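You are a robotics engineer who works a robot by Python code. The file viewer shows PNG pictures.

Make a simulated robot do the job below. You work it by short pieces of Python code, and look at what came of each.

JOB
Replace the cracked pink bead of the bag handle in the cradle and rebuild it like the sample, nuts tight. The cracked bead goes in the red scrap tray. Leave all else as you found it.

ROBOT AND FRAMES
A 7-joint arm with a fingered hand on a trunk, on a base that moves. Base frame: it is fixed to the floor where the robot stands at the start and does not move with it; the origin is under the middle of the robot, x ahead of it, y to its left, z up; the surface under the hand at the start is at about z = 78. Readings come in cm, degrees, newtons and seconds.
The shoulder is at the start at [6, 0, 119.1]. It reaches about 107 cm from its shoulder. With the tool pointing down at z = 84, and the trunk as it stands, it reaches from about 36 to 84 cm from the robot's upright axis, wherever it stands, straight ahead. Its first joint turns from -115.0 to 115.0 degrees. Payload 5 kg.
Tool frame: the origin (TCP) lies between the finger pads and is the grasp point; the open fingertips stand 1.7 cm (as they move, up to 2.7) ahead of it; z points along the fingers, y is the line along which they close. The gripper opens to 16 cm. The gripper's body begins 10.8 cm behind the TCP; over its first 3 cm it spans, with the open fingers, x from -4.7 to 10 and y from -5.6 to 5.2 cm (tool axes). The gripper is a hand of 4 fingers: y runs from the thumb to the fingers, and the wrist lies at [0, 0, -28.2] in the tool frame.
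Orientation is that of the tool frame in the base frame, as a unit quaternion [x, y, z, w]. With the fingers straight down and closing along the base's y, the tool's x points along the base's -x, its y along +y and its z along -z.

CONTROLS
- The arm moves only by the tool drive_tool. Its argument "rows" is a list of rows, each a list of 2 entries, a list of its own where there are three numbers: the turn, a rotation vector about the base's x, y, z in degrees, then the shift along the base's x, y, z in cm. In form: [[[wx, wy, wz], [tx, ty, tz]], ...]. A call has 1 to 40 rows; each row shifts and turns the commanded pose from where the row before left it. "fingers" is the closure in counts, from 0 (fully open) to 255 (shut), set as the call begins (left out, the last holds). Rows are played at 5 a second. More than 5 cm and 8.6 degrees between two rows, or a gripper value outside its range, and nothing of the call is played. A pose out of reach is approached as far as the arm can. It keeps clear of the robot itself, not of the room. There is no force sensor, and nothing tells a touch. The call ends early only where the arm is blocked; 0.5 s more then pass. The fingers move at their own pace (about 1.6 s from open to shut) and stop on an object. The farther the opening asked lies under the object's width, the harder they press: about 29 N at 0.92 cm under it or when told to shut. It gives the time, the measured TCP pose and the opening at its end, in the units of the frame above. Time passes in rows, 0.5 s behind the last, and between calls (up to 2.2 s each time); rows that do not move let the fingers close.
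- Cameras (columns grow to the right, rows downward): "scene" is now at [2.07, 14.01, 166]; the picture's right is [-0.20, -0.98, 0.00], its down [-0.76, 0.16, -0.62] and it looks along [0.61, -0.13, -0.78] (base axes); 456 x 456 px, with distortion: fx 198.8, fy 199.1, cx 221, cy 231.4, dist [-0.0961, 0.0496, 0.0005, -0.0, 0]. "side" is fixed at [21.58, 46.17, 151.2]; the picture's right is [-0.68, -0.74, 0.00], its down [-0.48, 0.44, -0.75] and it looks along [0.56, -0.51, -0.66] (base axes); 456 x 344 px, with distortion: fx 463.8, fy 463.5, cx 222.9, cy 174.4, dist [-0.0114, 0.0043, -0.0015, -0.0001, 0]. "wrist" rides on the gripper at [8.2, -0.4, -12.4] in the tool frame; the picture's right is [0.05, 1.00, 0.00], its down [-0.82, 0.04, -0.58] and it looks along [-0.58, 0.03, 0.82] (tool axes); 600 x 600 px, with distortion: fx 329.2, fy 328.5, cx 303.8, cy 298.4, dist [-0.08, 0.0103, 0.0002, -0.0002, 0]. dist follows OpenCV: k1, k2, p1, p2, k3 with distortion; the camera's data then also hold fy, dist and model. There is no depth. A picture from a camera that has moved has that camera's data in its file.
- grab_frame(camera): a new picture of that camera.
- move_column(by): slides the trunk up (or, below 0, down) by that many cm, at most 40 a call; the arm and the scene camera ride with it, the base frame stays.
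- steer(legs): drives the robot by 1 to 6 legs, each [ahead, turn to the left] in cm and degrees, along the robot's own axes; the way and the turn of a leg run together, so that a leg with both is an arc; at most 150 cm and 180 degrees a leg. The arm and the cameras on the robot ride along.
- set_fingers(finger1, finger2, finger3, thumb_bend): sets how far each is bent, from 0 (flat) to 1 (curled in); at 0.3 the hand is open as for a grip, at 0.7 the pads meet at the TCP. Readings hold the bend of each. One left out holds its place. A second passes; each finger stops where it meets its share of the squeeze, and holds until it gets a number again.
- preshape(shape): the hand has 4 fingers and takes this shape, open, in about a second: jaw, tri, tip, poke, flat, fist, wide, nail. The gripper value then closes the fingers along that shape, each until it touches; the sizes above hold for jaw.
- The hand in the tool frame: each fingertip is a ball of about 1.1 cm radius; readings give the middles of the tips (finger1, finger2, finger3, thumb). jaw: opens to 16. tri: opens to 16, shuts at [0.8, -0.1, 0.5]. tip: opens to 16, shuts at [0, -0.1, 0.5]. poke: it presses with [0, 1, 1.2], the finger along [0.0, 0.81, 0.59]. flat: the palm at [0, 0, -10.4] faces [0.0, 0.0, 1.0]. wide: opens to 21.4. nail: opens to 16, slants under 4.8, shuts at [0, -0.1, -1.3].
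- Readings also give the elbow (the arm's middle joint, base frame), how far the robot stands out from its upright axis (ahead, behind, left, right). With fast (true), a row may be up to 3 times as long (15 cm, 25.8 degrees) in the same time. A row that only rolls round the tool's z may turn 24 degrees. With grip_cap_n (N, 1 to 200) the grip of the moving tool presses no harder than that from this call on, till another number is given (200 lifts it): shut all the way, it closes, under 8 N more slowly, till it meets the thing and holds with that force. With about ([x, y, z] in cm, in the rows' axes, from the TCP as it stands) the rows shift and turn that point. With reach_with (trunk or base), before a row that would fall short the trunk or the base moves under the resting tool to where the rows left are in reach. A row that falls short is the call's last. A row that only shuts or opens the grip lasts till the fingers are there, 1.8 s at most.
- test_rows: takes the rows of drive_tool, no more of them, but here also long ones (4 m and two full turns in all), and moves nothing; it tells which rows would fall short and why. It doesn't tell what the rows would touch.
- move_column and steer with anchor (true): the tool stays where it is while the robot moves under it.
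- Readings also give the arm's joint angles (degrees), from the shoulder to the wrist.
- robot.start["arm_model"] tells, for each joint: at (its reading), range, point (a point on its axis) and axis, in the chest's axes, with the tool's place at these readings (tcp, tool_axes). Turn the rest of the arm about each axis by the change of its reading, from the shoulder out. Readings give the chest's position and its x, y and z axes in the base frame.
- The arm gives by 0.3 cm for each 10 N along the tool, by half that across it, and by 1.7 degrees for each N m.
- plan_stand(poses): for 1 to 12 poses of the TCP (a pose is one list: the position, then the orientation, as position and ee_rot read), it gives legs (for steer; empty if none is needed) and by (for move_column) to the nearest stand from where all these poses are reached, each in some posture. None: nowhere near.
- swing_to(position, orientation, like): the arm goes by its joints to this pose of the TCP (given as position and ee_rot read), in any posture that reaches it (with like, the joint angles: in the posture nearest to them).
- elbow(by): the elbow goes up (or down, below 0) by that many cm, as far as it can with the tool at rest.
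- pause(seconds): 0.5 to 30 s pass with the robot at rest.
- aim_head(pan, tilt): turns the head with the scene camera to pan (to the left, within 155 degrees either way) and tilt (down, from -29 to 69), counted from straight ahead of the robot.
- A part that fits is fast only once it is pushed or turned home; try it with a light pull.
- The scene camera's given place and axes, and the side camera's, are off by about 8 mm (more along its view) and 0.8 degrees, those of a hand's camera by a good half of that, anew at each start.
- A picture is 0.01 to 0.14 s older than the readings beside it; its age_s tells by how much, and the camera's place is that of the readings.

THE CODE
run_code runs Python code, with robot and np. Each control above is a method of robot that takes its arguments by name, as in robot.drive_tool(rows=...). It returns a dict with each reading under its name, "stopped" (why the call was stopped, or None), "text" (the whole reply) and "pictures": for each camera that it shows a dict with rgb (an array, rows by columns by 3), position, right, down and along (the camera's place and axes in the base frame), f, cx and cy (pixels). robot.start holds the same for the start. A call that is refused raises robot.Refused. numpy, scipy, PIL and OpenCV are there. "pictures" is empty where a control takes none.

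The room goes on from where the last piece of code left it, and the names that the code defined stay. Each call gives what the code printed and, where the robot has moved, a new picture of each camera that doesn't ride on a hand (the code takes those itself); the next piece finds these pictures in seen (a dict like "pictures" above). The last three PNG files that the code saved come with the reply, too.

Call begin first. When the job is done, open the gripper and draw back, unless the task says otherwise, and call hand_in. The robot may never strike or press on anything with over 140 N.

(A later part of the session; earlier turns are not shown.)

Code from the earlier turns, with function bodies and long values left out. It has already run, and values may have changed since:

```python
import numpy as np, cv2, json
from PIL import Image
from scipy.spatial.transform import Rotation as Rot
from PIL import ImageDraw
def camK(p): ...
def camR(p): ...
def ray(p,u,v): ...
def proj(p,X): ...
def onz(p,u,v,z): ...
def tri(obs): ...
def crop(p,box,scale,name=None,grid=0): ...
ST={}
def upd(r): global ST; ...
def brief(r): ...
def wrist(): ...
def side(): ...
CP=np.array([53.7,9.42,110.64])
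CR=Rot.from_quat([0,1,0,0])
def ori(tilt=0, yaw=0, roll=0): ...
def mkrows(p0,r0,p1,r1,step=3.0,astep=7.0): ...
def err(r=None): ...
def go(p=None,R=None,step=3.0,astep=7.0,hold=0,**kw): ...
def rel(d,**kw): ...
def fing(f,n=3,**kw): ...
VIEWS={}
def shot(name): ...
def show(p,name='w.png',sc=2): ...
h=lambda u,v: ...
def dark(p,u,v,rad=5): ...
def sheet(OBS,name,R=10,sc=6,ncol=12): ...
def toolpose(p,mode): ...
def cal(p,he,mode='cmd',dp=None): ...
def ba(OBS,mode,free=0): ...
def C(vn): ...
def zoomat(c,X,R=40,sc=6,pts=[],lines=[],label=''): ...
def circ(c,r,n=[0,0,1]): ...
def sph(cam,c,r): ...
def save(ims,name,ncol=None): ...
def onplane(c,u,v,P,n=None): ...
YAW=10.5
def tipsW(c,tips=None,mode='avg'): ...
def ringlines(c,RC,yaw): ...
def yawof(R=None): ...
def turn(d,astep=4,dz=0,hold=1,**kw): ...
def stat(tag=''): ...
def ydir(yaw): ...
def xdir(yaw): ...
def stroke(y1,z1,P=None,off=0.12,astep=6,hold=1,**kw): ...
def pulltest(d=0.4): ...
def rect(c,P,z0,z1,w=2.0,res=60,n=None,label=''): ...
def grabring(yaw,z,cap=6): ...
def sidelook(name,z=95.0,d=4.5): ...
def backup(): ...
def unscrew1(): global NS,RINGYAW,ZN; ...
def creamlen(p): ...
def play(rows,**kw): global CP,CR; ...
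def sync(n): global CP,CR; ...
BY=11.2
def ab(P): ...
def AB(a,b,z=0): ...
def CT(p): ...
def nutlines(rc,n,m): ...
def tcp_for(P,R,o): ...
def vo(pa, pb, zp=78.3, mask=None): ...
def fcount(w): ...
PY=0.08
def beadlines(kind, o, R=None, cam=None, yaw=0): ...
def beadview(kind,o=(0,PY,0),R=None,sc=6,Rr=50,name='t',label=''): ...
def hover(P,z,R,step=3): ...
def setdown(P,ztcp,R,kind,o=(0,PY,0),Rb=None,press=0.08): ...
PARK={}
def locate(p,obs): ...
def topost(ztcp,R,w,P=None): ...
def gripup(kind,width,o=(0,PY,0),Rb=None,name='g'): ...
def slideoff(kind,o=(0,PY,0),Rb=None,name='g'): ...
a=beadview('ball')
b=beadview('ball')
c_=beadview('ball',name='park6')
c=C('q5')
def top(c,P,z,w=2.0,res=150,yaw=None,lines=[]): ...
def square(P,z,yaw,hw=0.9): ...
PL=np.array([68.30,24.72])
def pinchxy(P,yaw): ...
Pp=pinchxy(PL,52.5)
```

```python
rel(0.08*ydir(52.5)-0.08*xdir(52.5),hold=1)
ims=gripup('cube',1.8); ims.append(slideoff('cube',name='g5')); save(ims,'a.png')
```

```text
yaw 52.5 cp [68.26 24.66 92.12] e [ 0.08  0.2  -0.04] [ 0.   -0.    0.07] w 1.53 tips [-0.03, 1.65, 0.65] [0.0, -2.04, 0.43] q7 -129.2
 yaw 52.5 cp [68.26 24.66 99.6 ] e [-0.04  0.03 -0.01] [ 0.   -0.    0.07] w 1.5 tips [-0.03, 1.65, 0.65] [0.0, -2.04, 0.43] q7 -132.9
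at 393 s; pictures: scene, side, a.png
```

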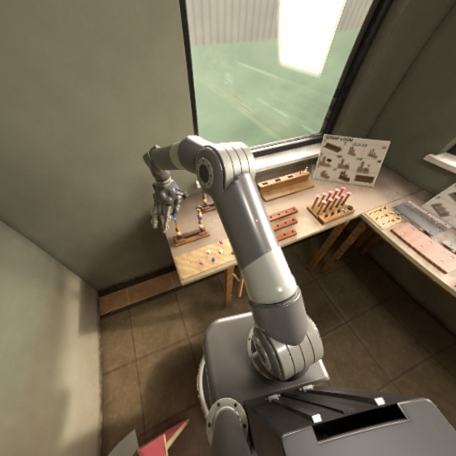

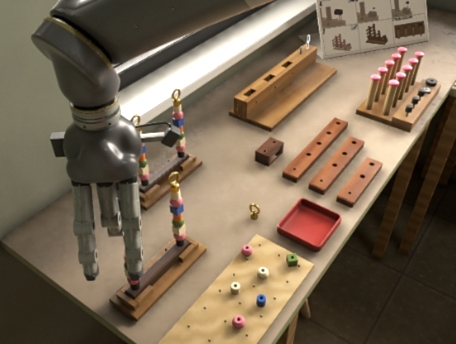

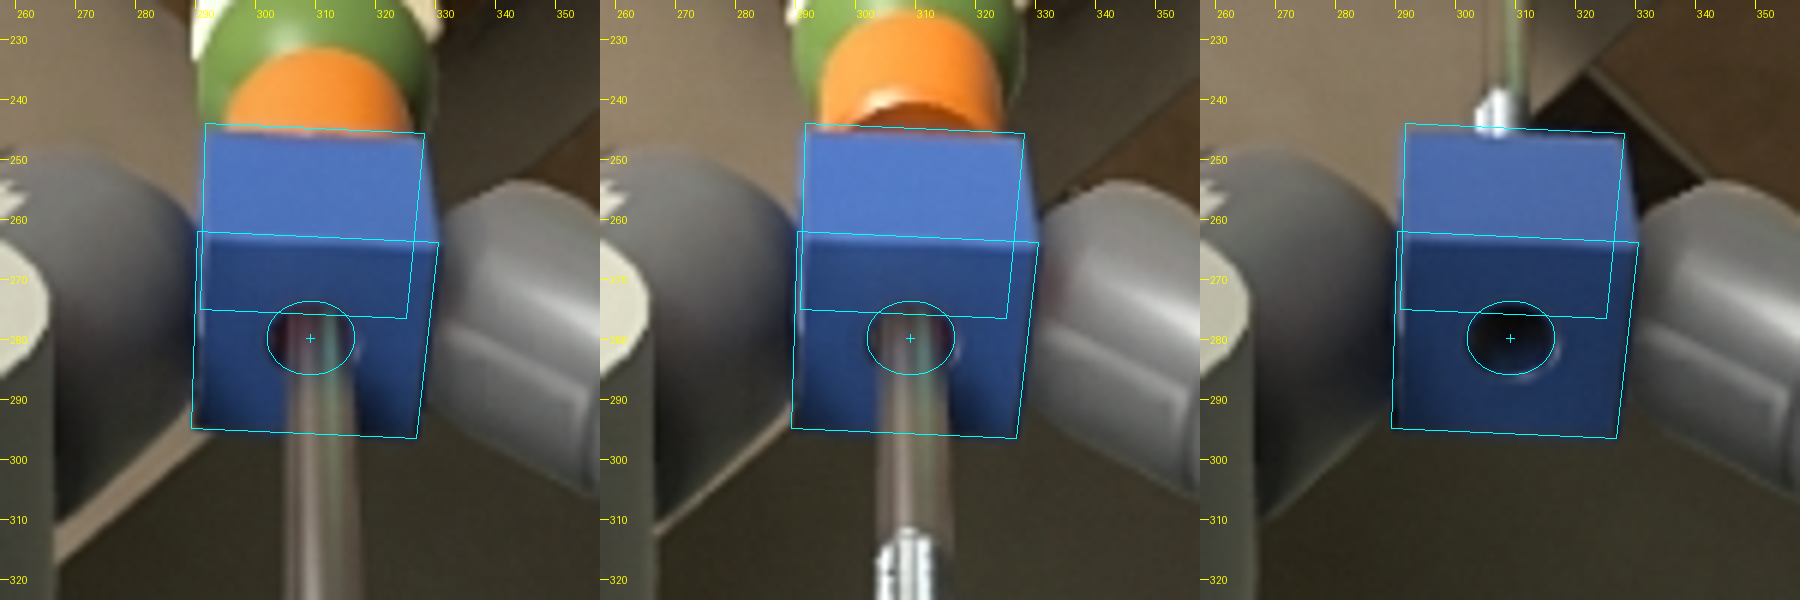

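```python
def park(name,P,R,kind,wopen,z=80.35):
    rel([0,0,1.5]); go([60,23,101.5],R); hover(P,92,R)
    go([P[0],P[1],z+3],R,step=2.5); go([P[0],P[1],z+0.5],step=0.9); go([P[0],P[1],z],step=0.25,hold=2); stat()
    a=beadview(kind)
    fing(fcount(wopen),n=4); b=beadview(kind,name='park_'+name); PARK[name]=(CP.copy(),CR)
    return [a,b]
ims=park('blue',AB(8.95,19.7),ori(0,BY),'cube',2.8)
rel([0,0,3],step=1)
topost(90.32,ori(0,YAW),2.9,pinchxy(PL,YAW)); ims.append(beadview('cyl')); save(ims,'a.png')
```

```text
yaw 11.2 cp [55.97 16.34 80.35] e [0.   0.04 0.07] [-0.36  0.08  0.17] w 1.51 tips [-0.03, 1.65, 0.65] [0.0, -2.04, 0.43] q7 -81.7
 yaw 10.5 cp [68.32 24.64 90.32] e [ 0.07  0.07 -0.06] [ 0.01 -0.12 -0.05] w 2.88 tips [-0.03, 2.42, 0.56] [0.07, -2.73, 0.38] q7 -89.7
at 409 s; pictures: scene, side, a.png
```

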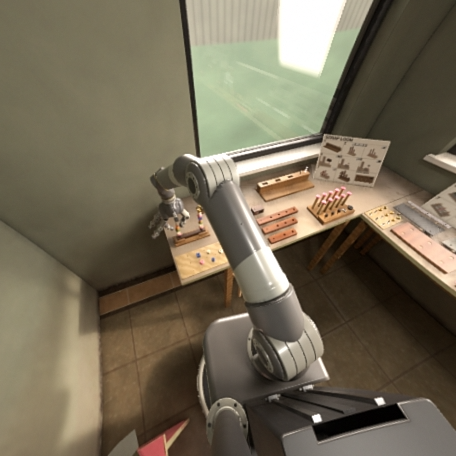

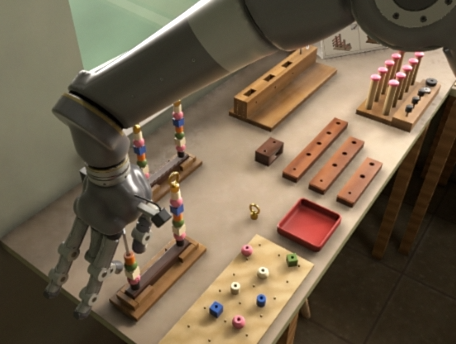

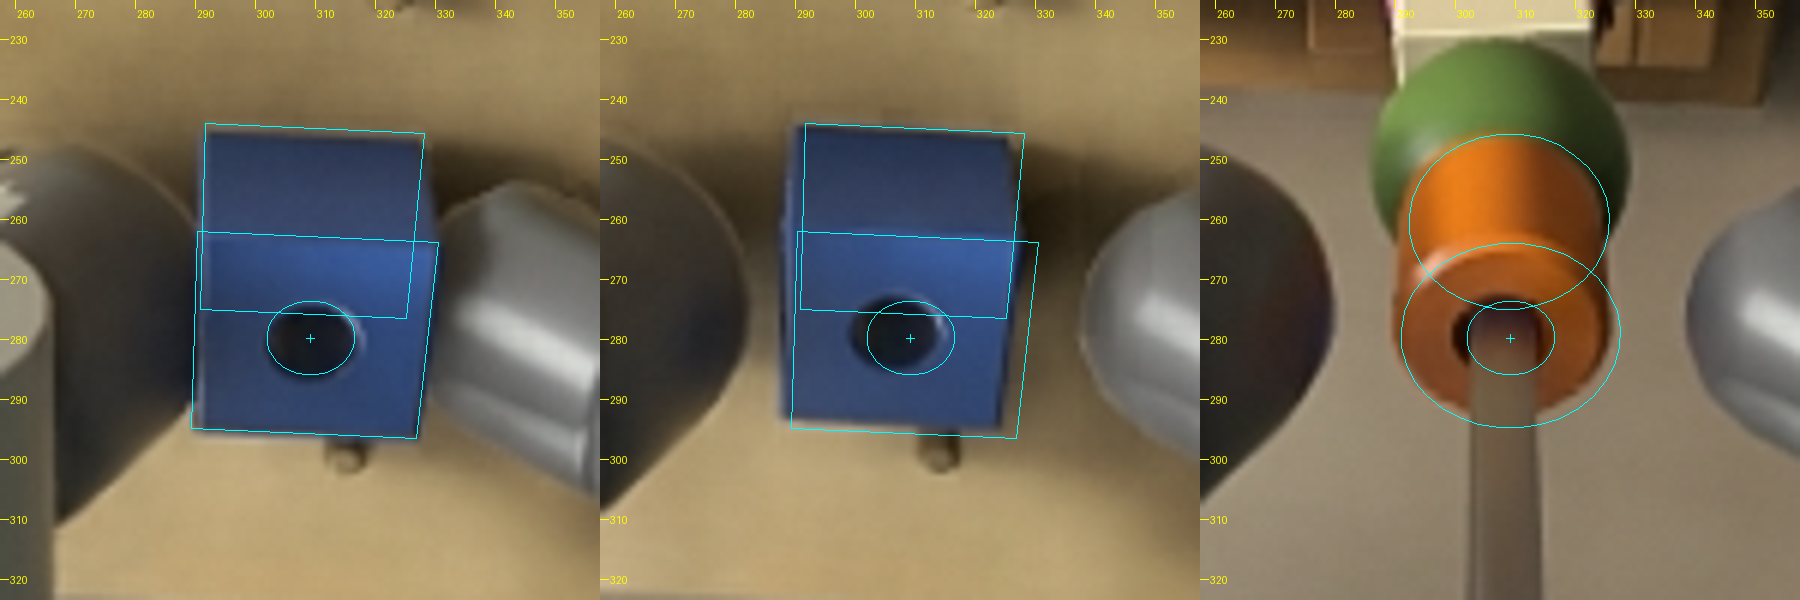

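```python
rel(-0.05*ydir(YAW)-0.03*xdir(YAW),hold=1)
ims=gripup('cyl',1.7); ims.append(slideoff('cyl',name='g4')); save(ims,'a.png')
```

```text
yaw 10.5 cp [68.3  24.59 90.32] e [ 0.12 -0.01 -0.04] [ 0.03 -0.35 -0.05] w 1.35 tips [-0.03, 1.5, 0.62] [-0.01, -2.0, 0.42] q7 -89.6
 yaw 10.5 cp [68.3  24.59 99.6 ] e [0.08 0.2  0.18] [ 0.03 -0.35  0.06] w 1.45 tips [-0.06, 1.47, 0.53] [0.04, -1.85, 0.29] q7 -94.1
at 416 s; pictures: scene, side, a.png
```

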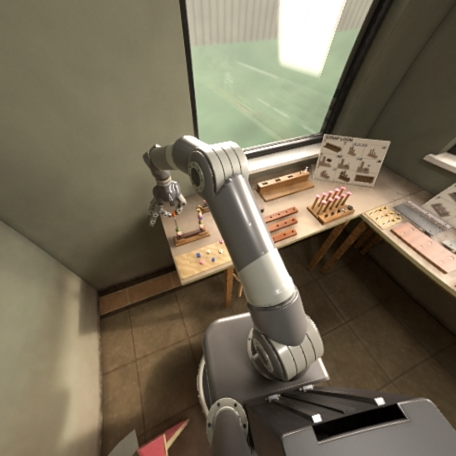

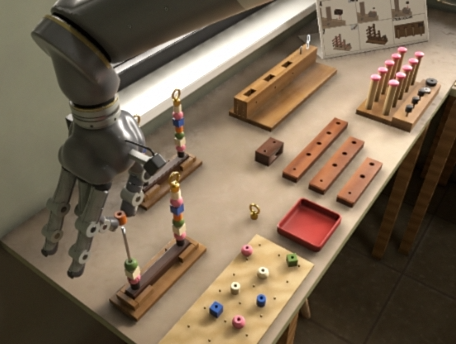

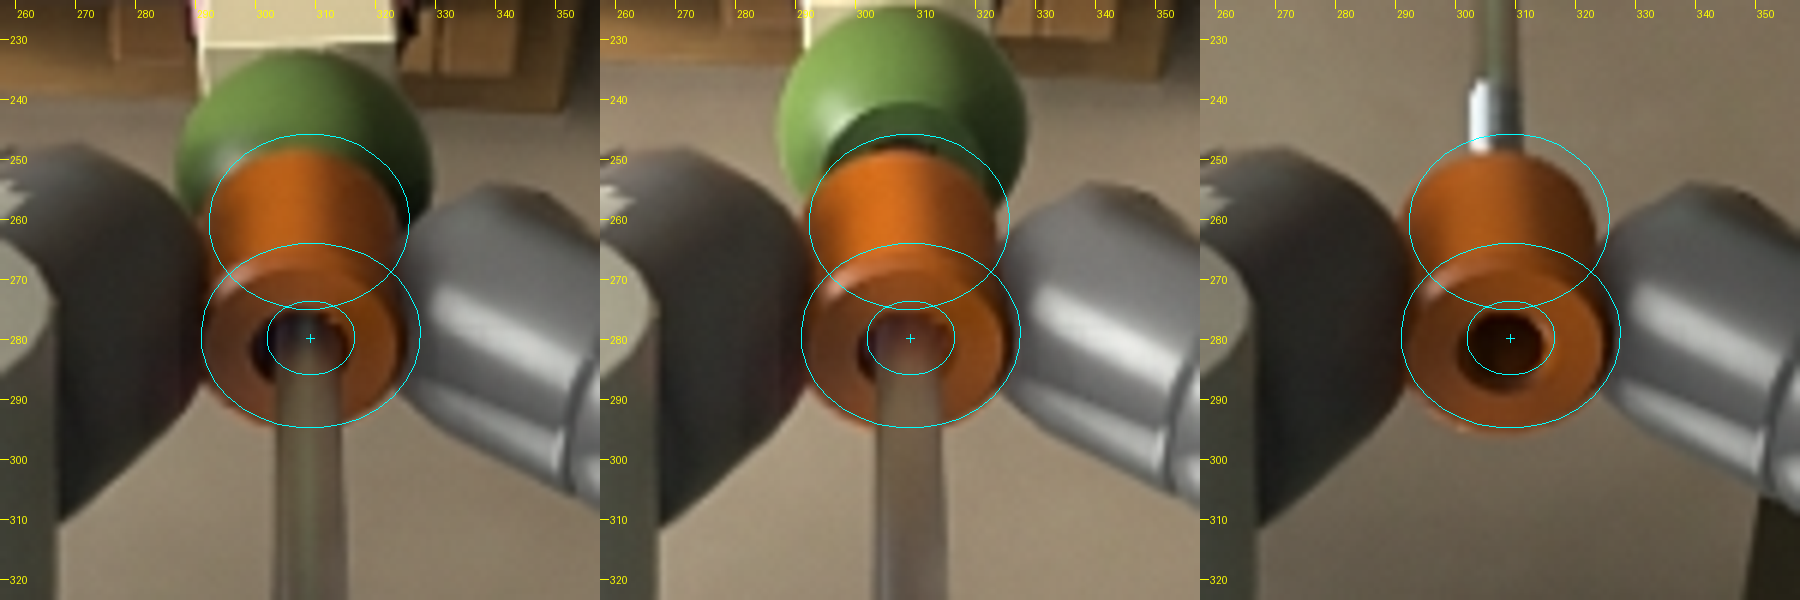

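```python
ims=park('orange',AB(4.45,25.2),ori(0,BY),'cyl',2.7,z=80.3)
rel([0,0,3],step=1)
topost(88.55,ori(0,YAW),3.4,pinchxy(PL,YAW)+[0.02,-0.04]); ims.append(beadview('ball')); save(ims,'a.png')
```

```text
yaw 11.2 cp [50.48 20.86 80.3 ] e [0.13 0.1  0.17] [ 0.01 -0.12  0.17] w 1.45 tips [-0.06, 1.47, 0.53] [0.04, -1.85, 0.29] q7 -71.5
 yaw 10.5 cp [68.34 24.6  88.55] e [ 0.03 -0.    0.  ] [-0.12 -0.01 -0.05] w 3.43 tips [0.04, 2.81, 0.66] [-0.06, -3.01, 0.41] q7 -88.9
at 431 s; pictures: scene, side, a.png
```

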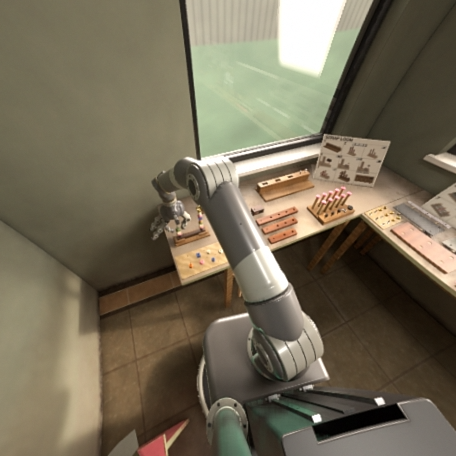

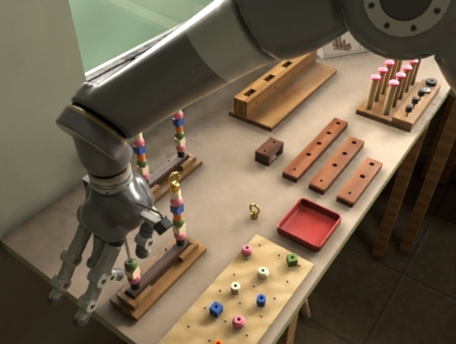

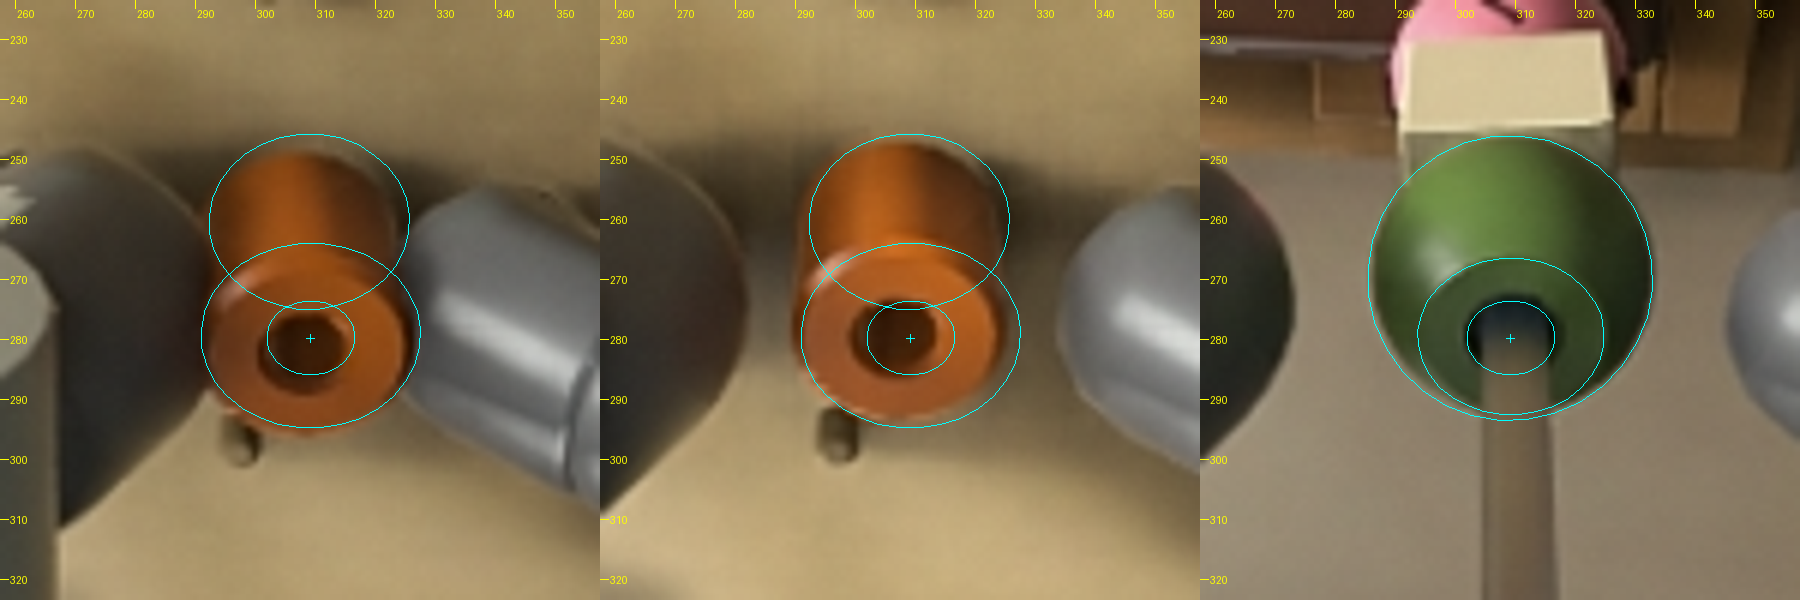

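```python
ims=gripup('ball',2.3); ims.append(slideoff('ball',name='g3')); save(ims,'a.png')
```

```text
yaw 10.5 cp [68.34 24.6  88.55] e [ 0.04 -0.    0.  ] [-0.12 -0.01 -0.05] w 1.93 tips [0.07, 1.94, 0.55] [-0.1, -2.08, 0.35] q7 -88.9
 yaw 10.5 cp [68.34 24.6  99.6 ] e [0.   0.23 0.13] [-0.11 -0.13  0.06] w 1.93 tips [0.07, 1.94, 0.55] [0.0, -2.22, 0.41] q7 -94.0
at 438 s; pictures: scene, side, a.png
```

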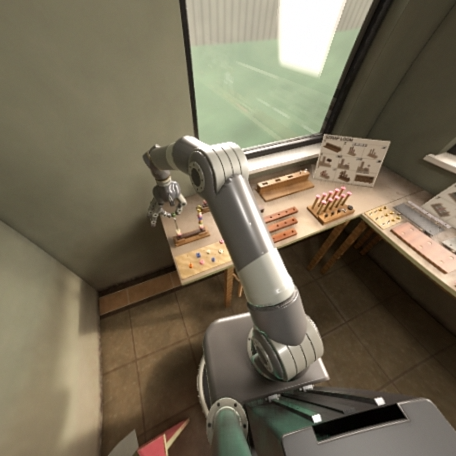

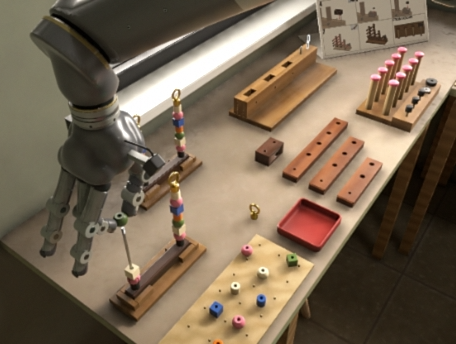

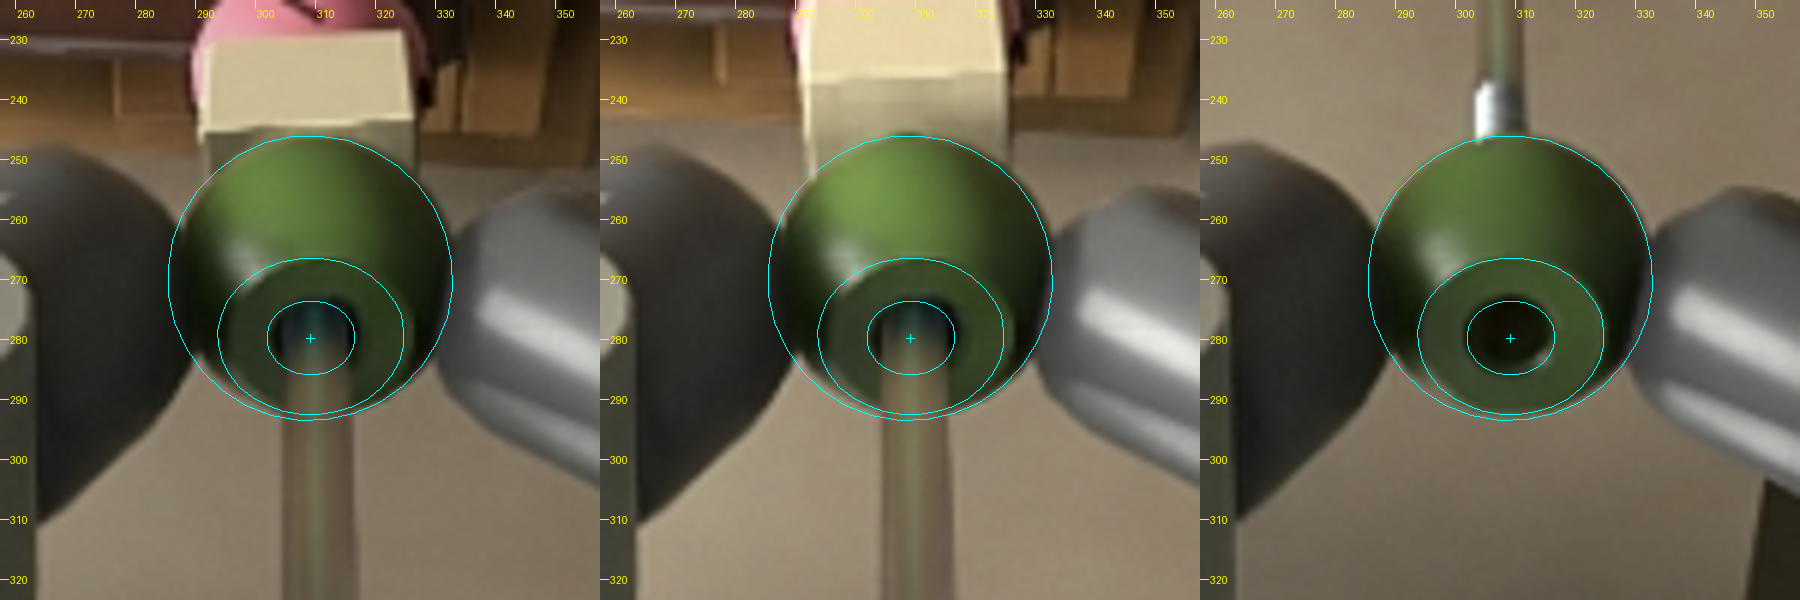

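```python
ims=park('green',AB(8.95,25.7),ori(0,BY),'ball',3.2,z=80.35)
rel([0,0,3],step=1); go([CP[0],CP[1],101.5],step=4)
def tiltgeo(tilt):
    Rb=Rot.from_euler('y',tilt,degrees=True)   # bead frame (z down) in the tool frame
    return Rb
R2=ori(25,17); Rb2=R2.inv()*ori(0,17); print(Rb2.as_rotvec(degrees=True))
PIN=np.array([0,PY,0.5]); o2=PIN-Rb2.apply([0,0,0.5])
PL=np.array([68.32,24.68])
T2=tcp_for([*PL,86.72],R2,o2); print(T2)
go([T2[0],T2[1],101.5],R2,astep=5,fingers=fcount(3.0)); stat(); print(ST['joint angles'])
go([T2[0],T2[1],90],step=2,hold=1); stat(); print(ST['joint angles'])
ims.append(beadview('cube',o2,Rb2)); save(ims,'a.png'); show(VIEWS['t'],'b.png',1.5)
```

```text
yaw 11.2 cp [54.8  22.23 80.35] e [0.12 0.05 0.14] [-0.12 -0.02  0.28] w 1.93 tips [0.07, 1.94, 0.55] [0.0, -2.22, 0.41] q7 -74.7
[ 0. 25. -0.]
[68.14 24.54 86.67]
 yaw 17.0 cp [ 68.14  24.54 101.5 ] e [0.15 0.05 0.2 ] [-0.31 -0.14 -0.12] w 3.05 tips [0.01, 2.47, 0.62] [0.0, -2.88, 0.41] q7 -76.9
[-16.0, 30.9, 8.7, 101.2, -24.9, 28.1, -76.9]
 yaw 17.0 cp [68.14 24.54 90.  ] e [ 0.26  0.09 -0.01] [-0.51 -0.17 -0.28] w 3.05 tips [0.01, 2.47, 0.62] [0.0, -2.88, 0.41] q7 -67.0
[-20.9, 42.2, 2.5, 102.0, -25.6, 13.5, -67.0]
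at 453 s; pictures: scene, side, a.png, b.png
```

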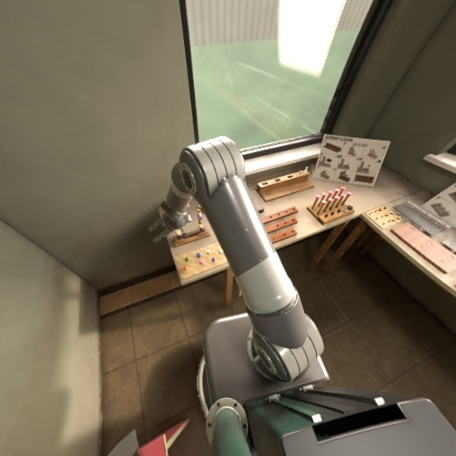

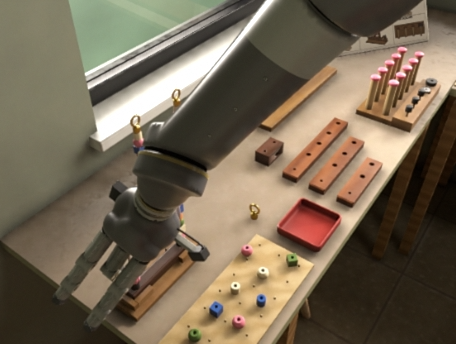

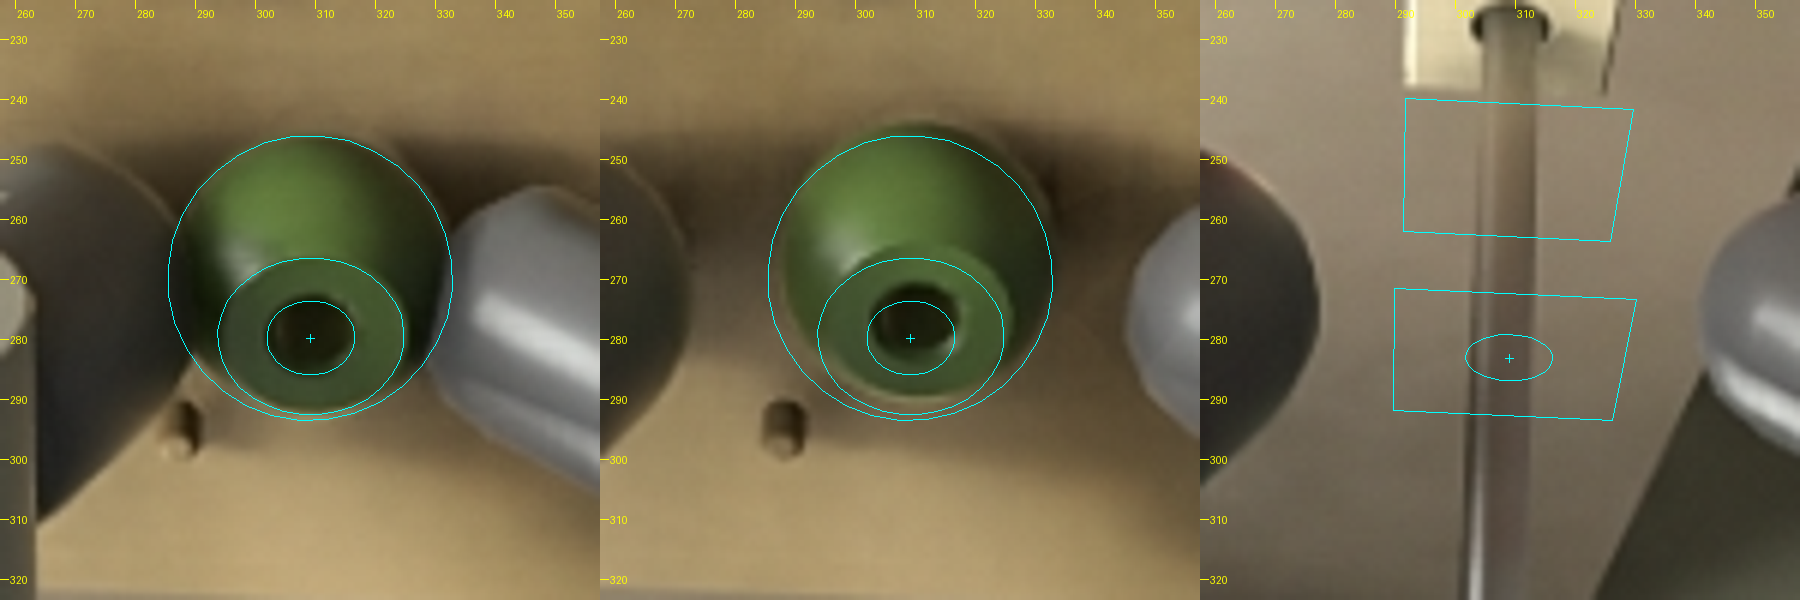

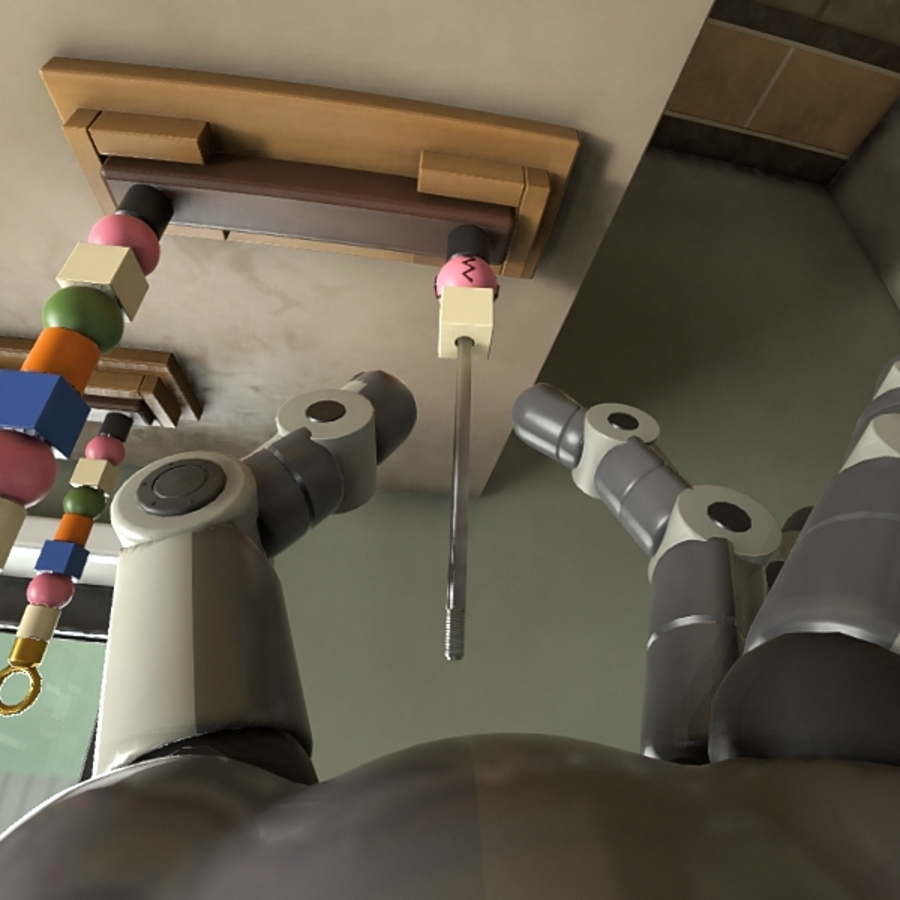

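```python
go(T2+[-0.1,0,0],step=0.7,hold=2); stat()
save([beadview('cube',o2,Rb2,sc=8)],'a.png'); show(VIEWS['t'],'b.png',1.5)
```

```text
yaw 17.0 cp [68.04 24.54 86.68] e [ 0.    0.04 -0.04] [-0.51 -0.17 -0.28] w 3.05 tips [0.01, 2.47, 0.62] [0.0, -2.88, 0.41] q7 -64.6
at 454 s; pictures: scene, side, a.png, b.png
```

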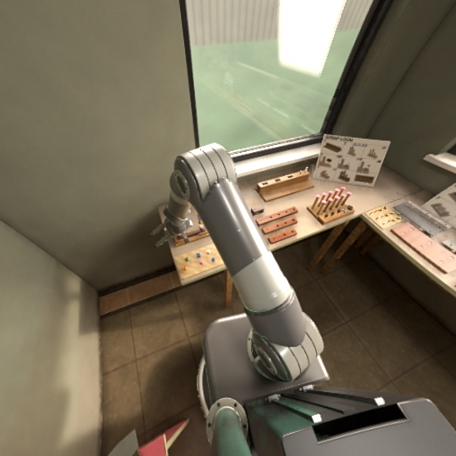

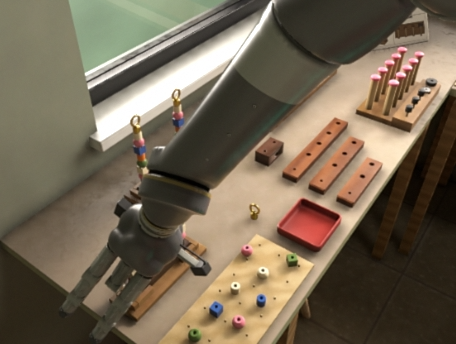

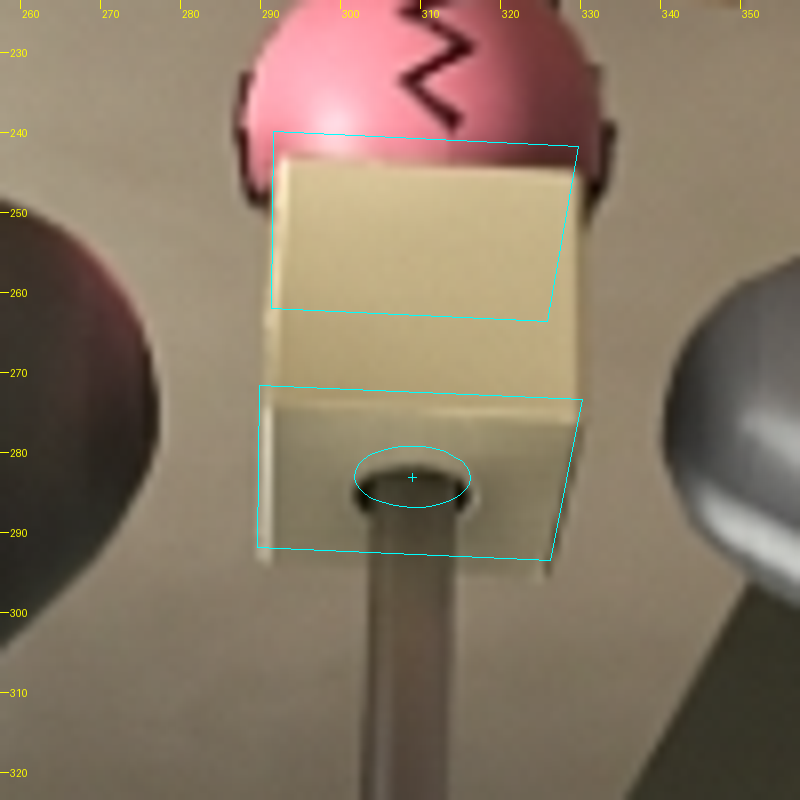

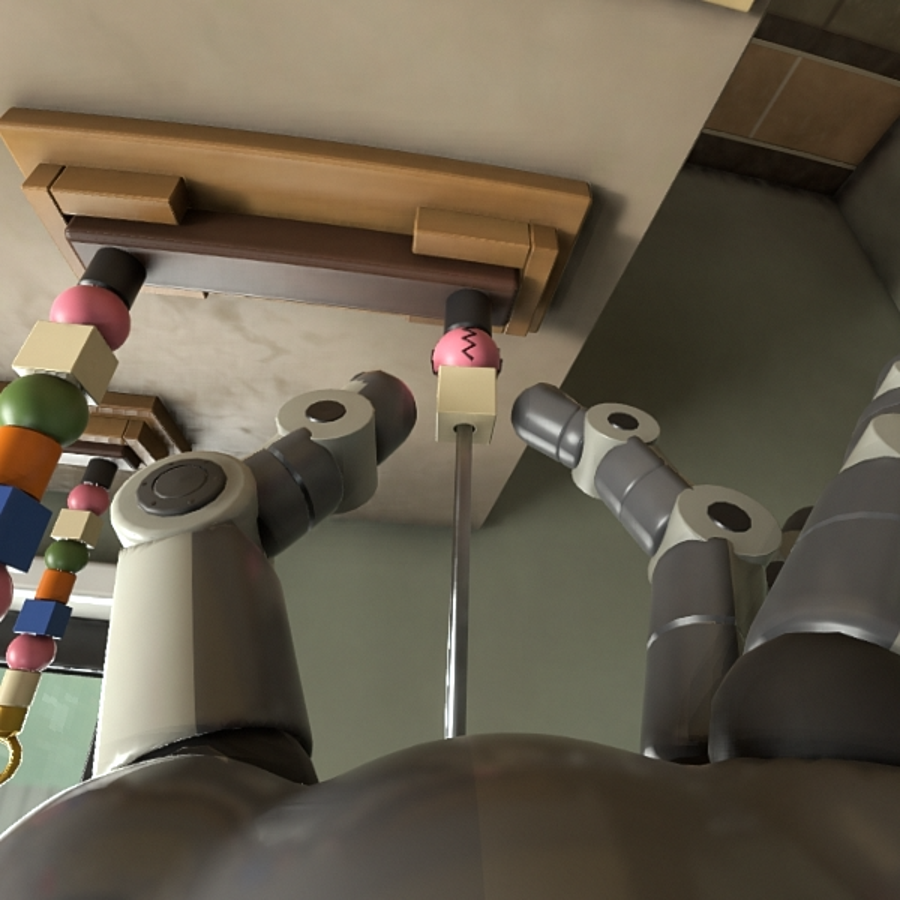

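```python
rel(0.1*xdir(17)+[0,0,0.06],hold=1)
ims=gripup('cube',1.8,o2,Rb2); 
go([CP[0],CP[1],93],step=0.5,hold=1); stat(); ims.append(beadview('cube',o2,Rb2))
save(ims,'a.png'); show(VIEWS['t'],'b.png',1.5)
```

```text
yaw 17.0 cp [68.14 24.57 86.74] e [0.13 0.15 0.01] [-0.51 -0.17 -0.28] w 1.53 tips [0.02, 1.67, 0.64] [-0.01, -2.05, 0.35] q7 -64.7
 yaw 17.0 cp [68.14 24.57 93.  ] e [ 0.01  0.09 -0.14] [-0.51 -0.17 -0.28] w 1.54 tips [0.02, 1.67, 0.64] [-0.01, -2.05, 0.35] q7 -68.7
at 461 s; pictures: scene, side, a.png, b.png
```

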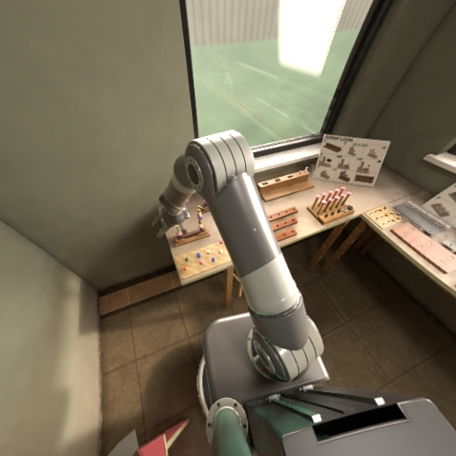

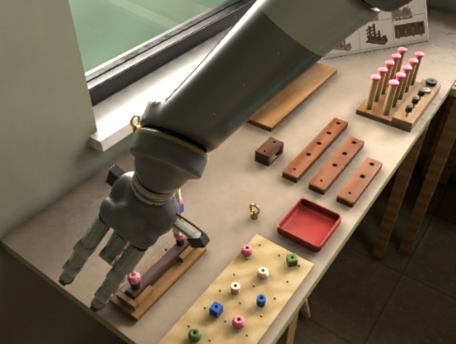

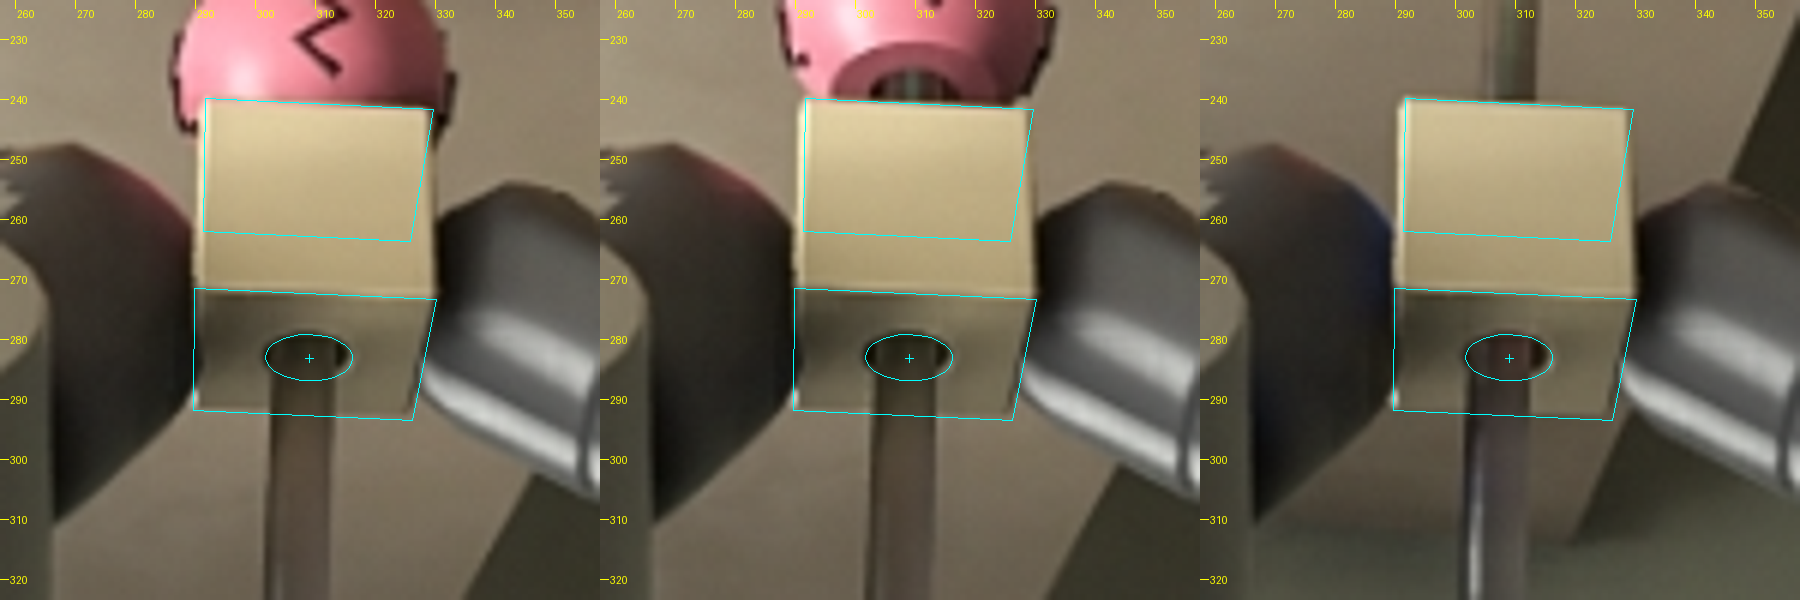

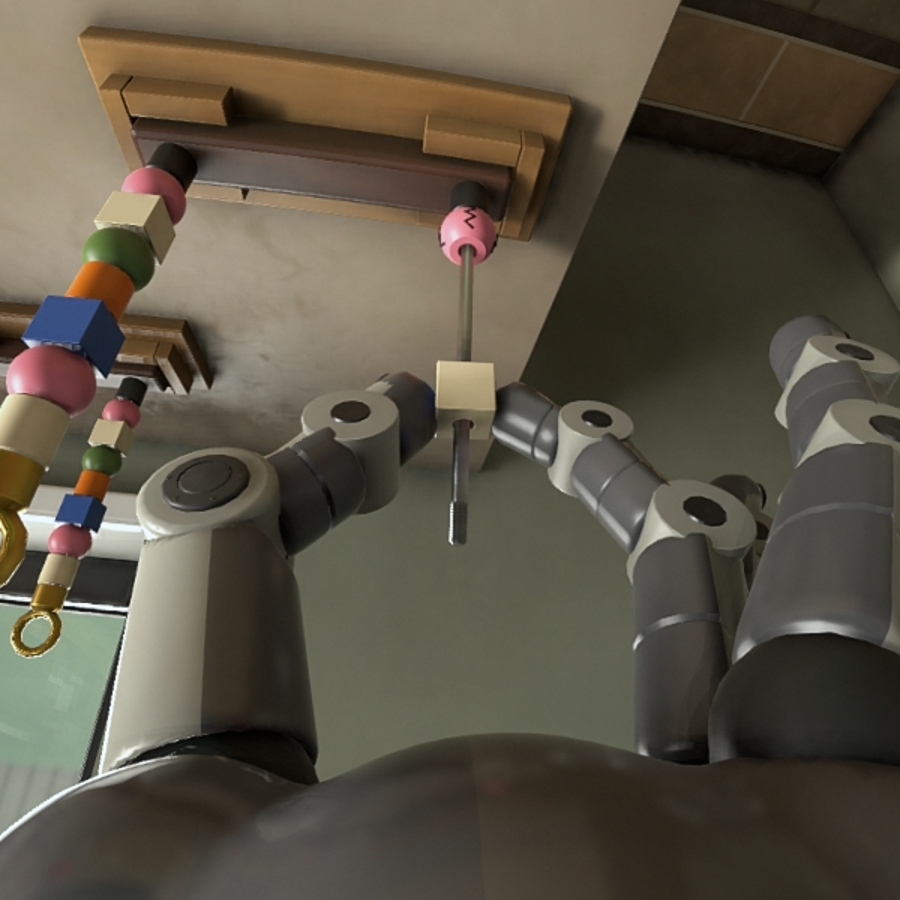

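```python
go([CP[0],CP[1],99.6],step=0.5,hold=1); stat(); a=beadview('cube',o2,Rb2,name='g2')
rel([0,0,1.5]); R2p=ori(25,BY); Tp=tcp_for(AB(15.9,24.8,79.76),R2p,o2)
go([Tp[0],Tp[1],101],R2p); go([Tp[0],Tp[1],84],step=2,hold=1); stat(); print(ST['joint angles'])
go(Tp+[0,0,0.7],step=0.8,hold=1); pa=shot('t')
for dz in (0.4,0.15,0.0):
    go(Tp+[0,0,dz],hold=1); pb=shot('t'); print(' z %.2f'%CP[2],'e',err()[0],'vo',vo(pa,pb)[:3]); pa=pb
b=beadview('cube',o2,Rb2); save([a,b],'a.png'); show(VIEWS['t'],'b.png',1.5)
```

```text
yaw 17.0 cp [68.14 24.57 99.6 ] e [0.07 0.04 0.01] [-0.51 -0.17 -0.28] w 1.54 tips [0.02, 1.67, 0.64] [-0.01, -2.05, 0.35] q7 -74.8
 yaw 11.2 cp [61.6  22.58 84.  ] e [ 0.03  0.09 -0.04] [0.08 0.06 0.1 ] w 1.54 tips [0.02, 1.67, 0.64] [-0.01, -2.05, 0.35] q7 -47.8
[-33.9, 44.4, -10.7, 113.5, -24.6, -1.8, -47.8]
 z 80.12 e [ 0.    0.02 -0.1 ] vo [-0.07 -0.13 -0.38]
 z 79.87 e [ 0.05  0.02 -0.01] vo [-0.02 -0.   -0.14]
 z 79.72 e [0.06 0.04 0.11] vo [-0.    0.05 -0.04]
at 471 s; pictures: scene, side, a.png, b.png
```

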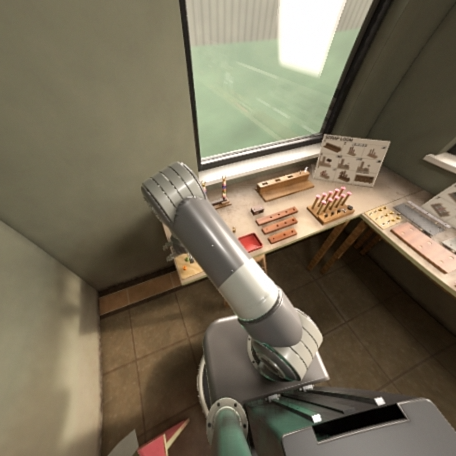

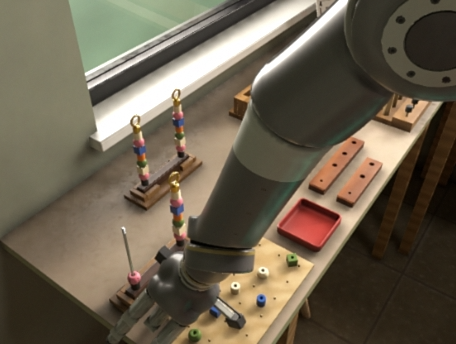

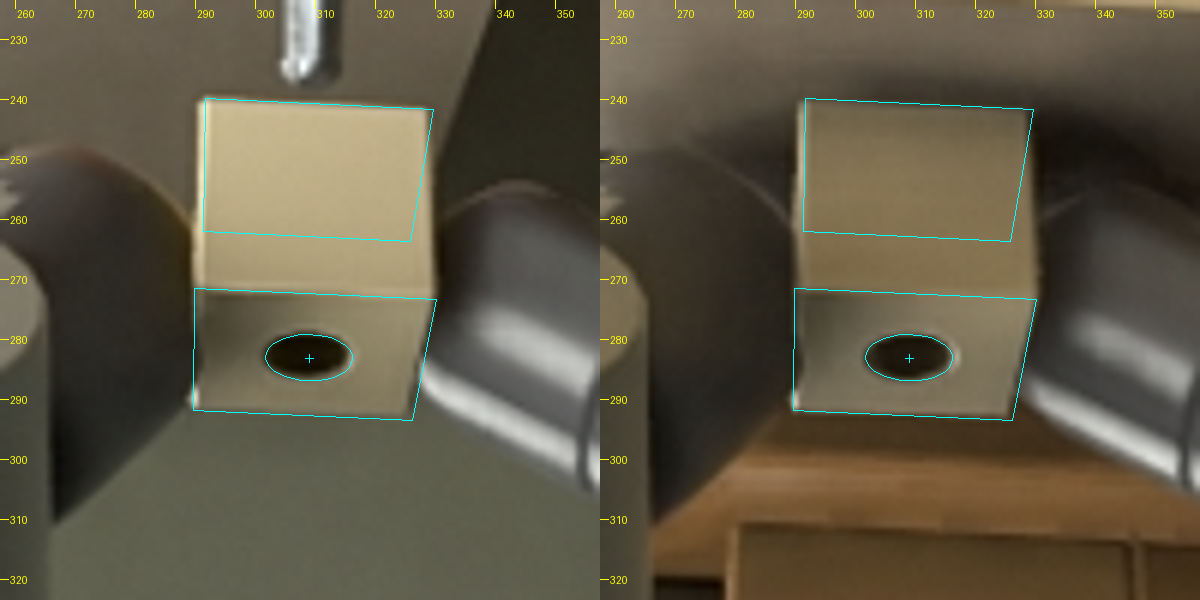

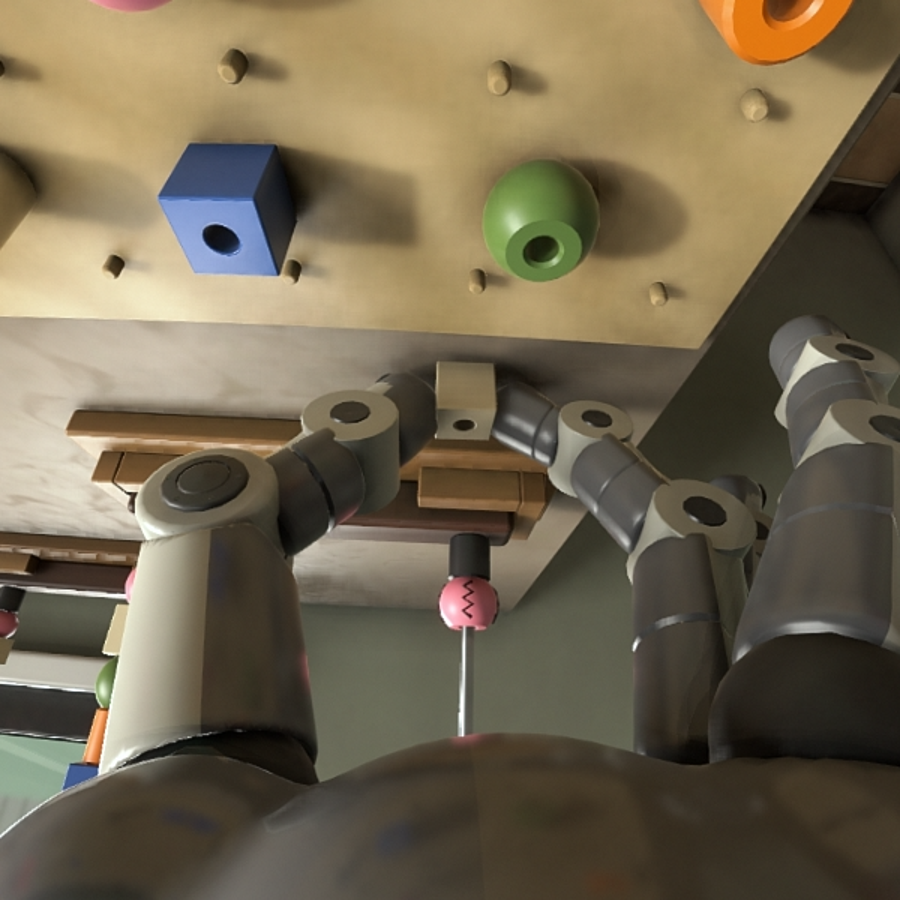

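```python
fing(fcount(2.8),n=4); a=beadview('cube',o2,Rb2,name='park_cream_cube'); PARK['cream_cube']=(CP.copy(),CR)
rel([0,0,3],step=1); go([CP[0],CP[1],92],step=2.5)
R1=ori(42,YAW); Rb1=R1.inv()*ori(0,YAW); o1=PIN-Rb1.apply([0,0,0.75])
T1=tcp_for([*PL,84.92],R1,o1); print(T1)
go([CP[0],CP[1],92],R1,astep=4,fingers=fcount(3.5),hold=1); stat(); print(ST['joint angles'],ST['elbow'])
go([T1[0]-2.5,T1[1]-0.46,90],step=1.5,hold=1); b=beadview(None,o1,Rr=75,sc=4)
go([T1[0],T1[1],90],step=0.8); go(T1+[0,0,2],step=1); go(T1,step=0.7,hold=2); stat(); print(ST['joint angles'])
c_=beadview('ball',o1,Rb1); save([a,b,c_],'a.png'); show(VIEWS['t'],'b.png',1.5)
```

```text
[68.01 24.54 84.54]
 yaw 10.5 cp [61.6  22.58 92.  ] e [ 0.17 -0.   -0.05] [ 0.16 -0.13  0.  ] w 3.4 tips [-0.03, 2.8, 0.7] [0.03, -2.96, 0.36] q7 -40.7
[-60.7, 41.7, -37.3, 126.5, -6.7, -24.8, -40.7] [21.62, 23.49, 146.09]
 yaw 10.5 cp [68.01 24.54 84.54] e [0.04 0.04 0.04] [ 0.07 -0.36 -0.05] w 3.4 tips [-0.03, 2.8, 0.7] [0.03, -2.96, 0.36] q7 -38.0
[-52.9, 55.5, -31.7, 111.8, -6.4, -25.1, -38.0]
at 481 s; pictures: scene, side, a.png, b.png
```

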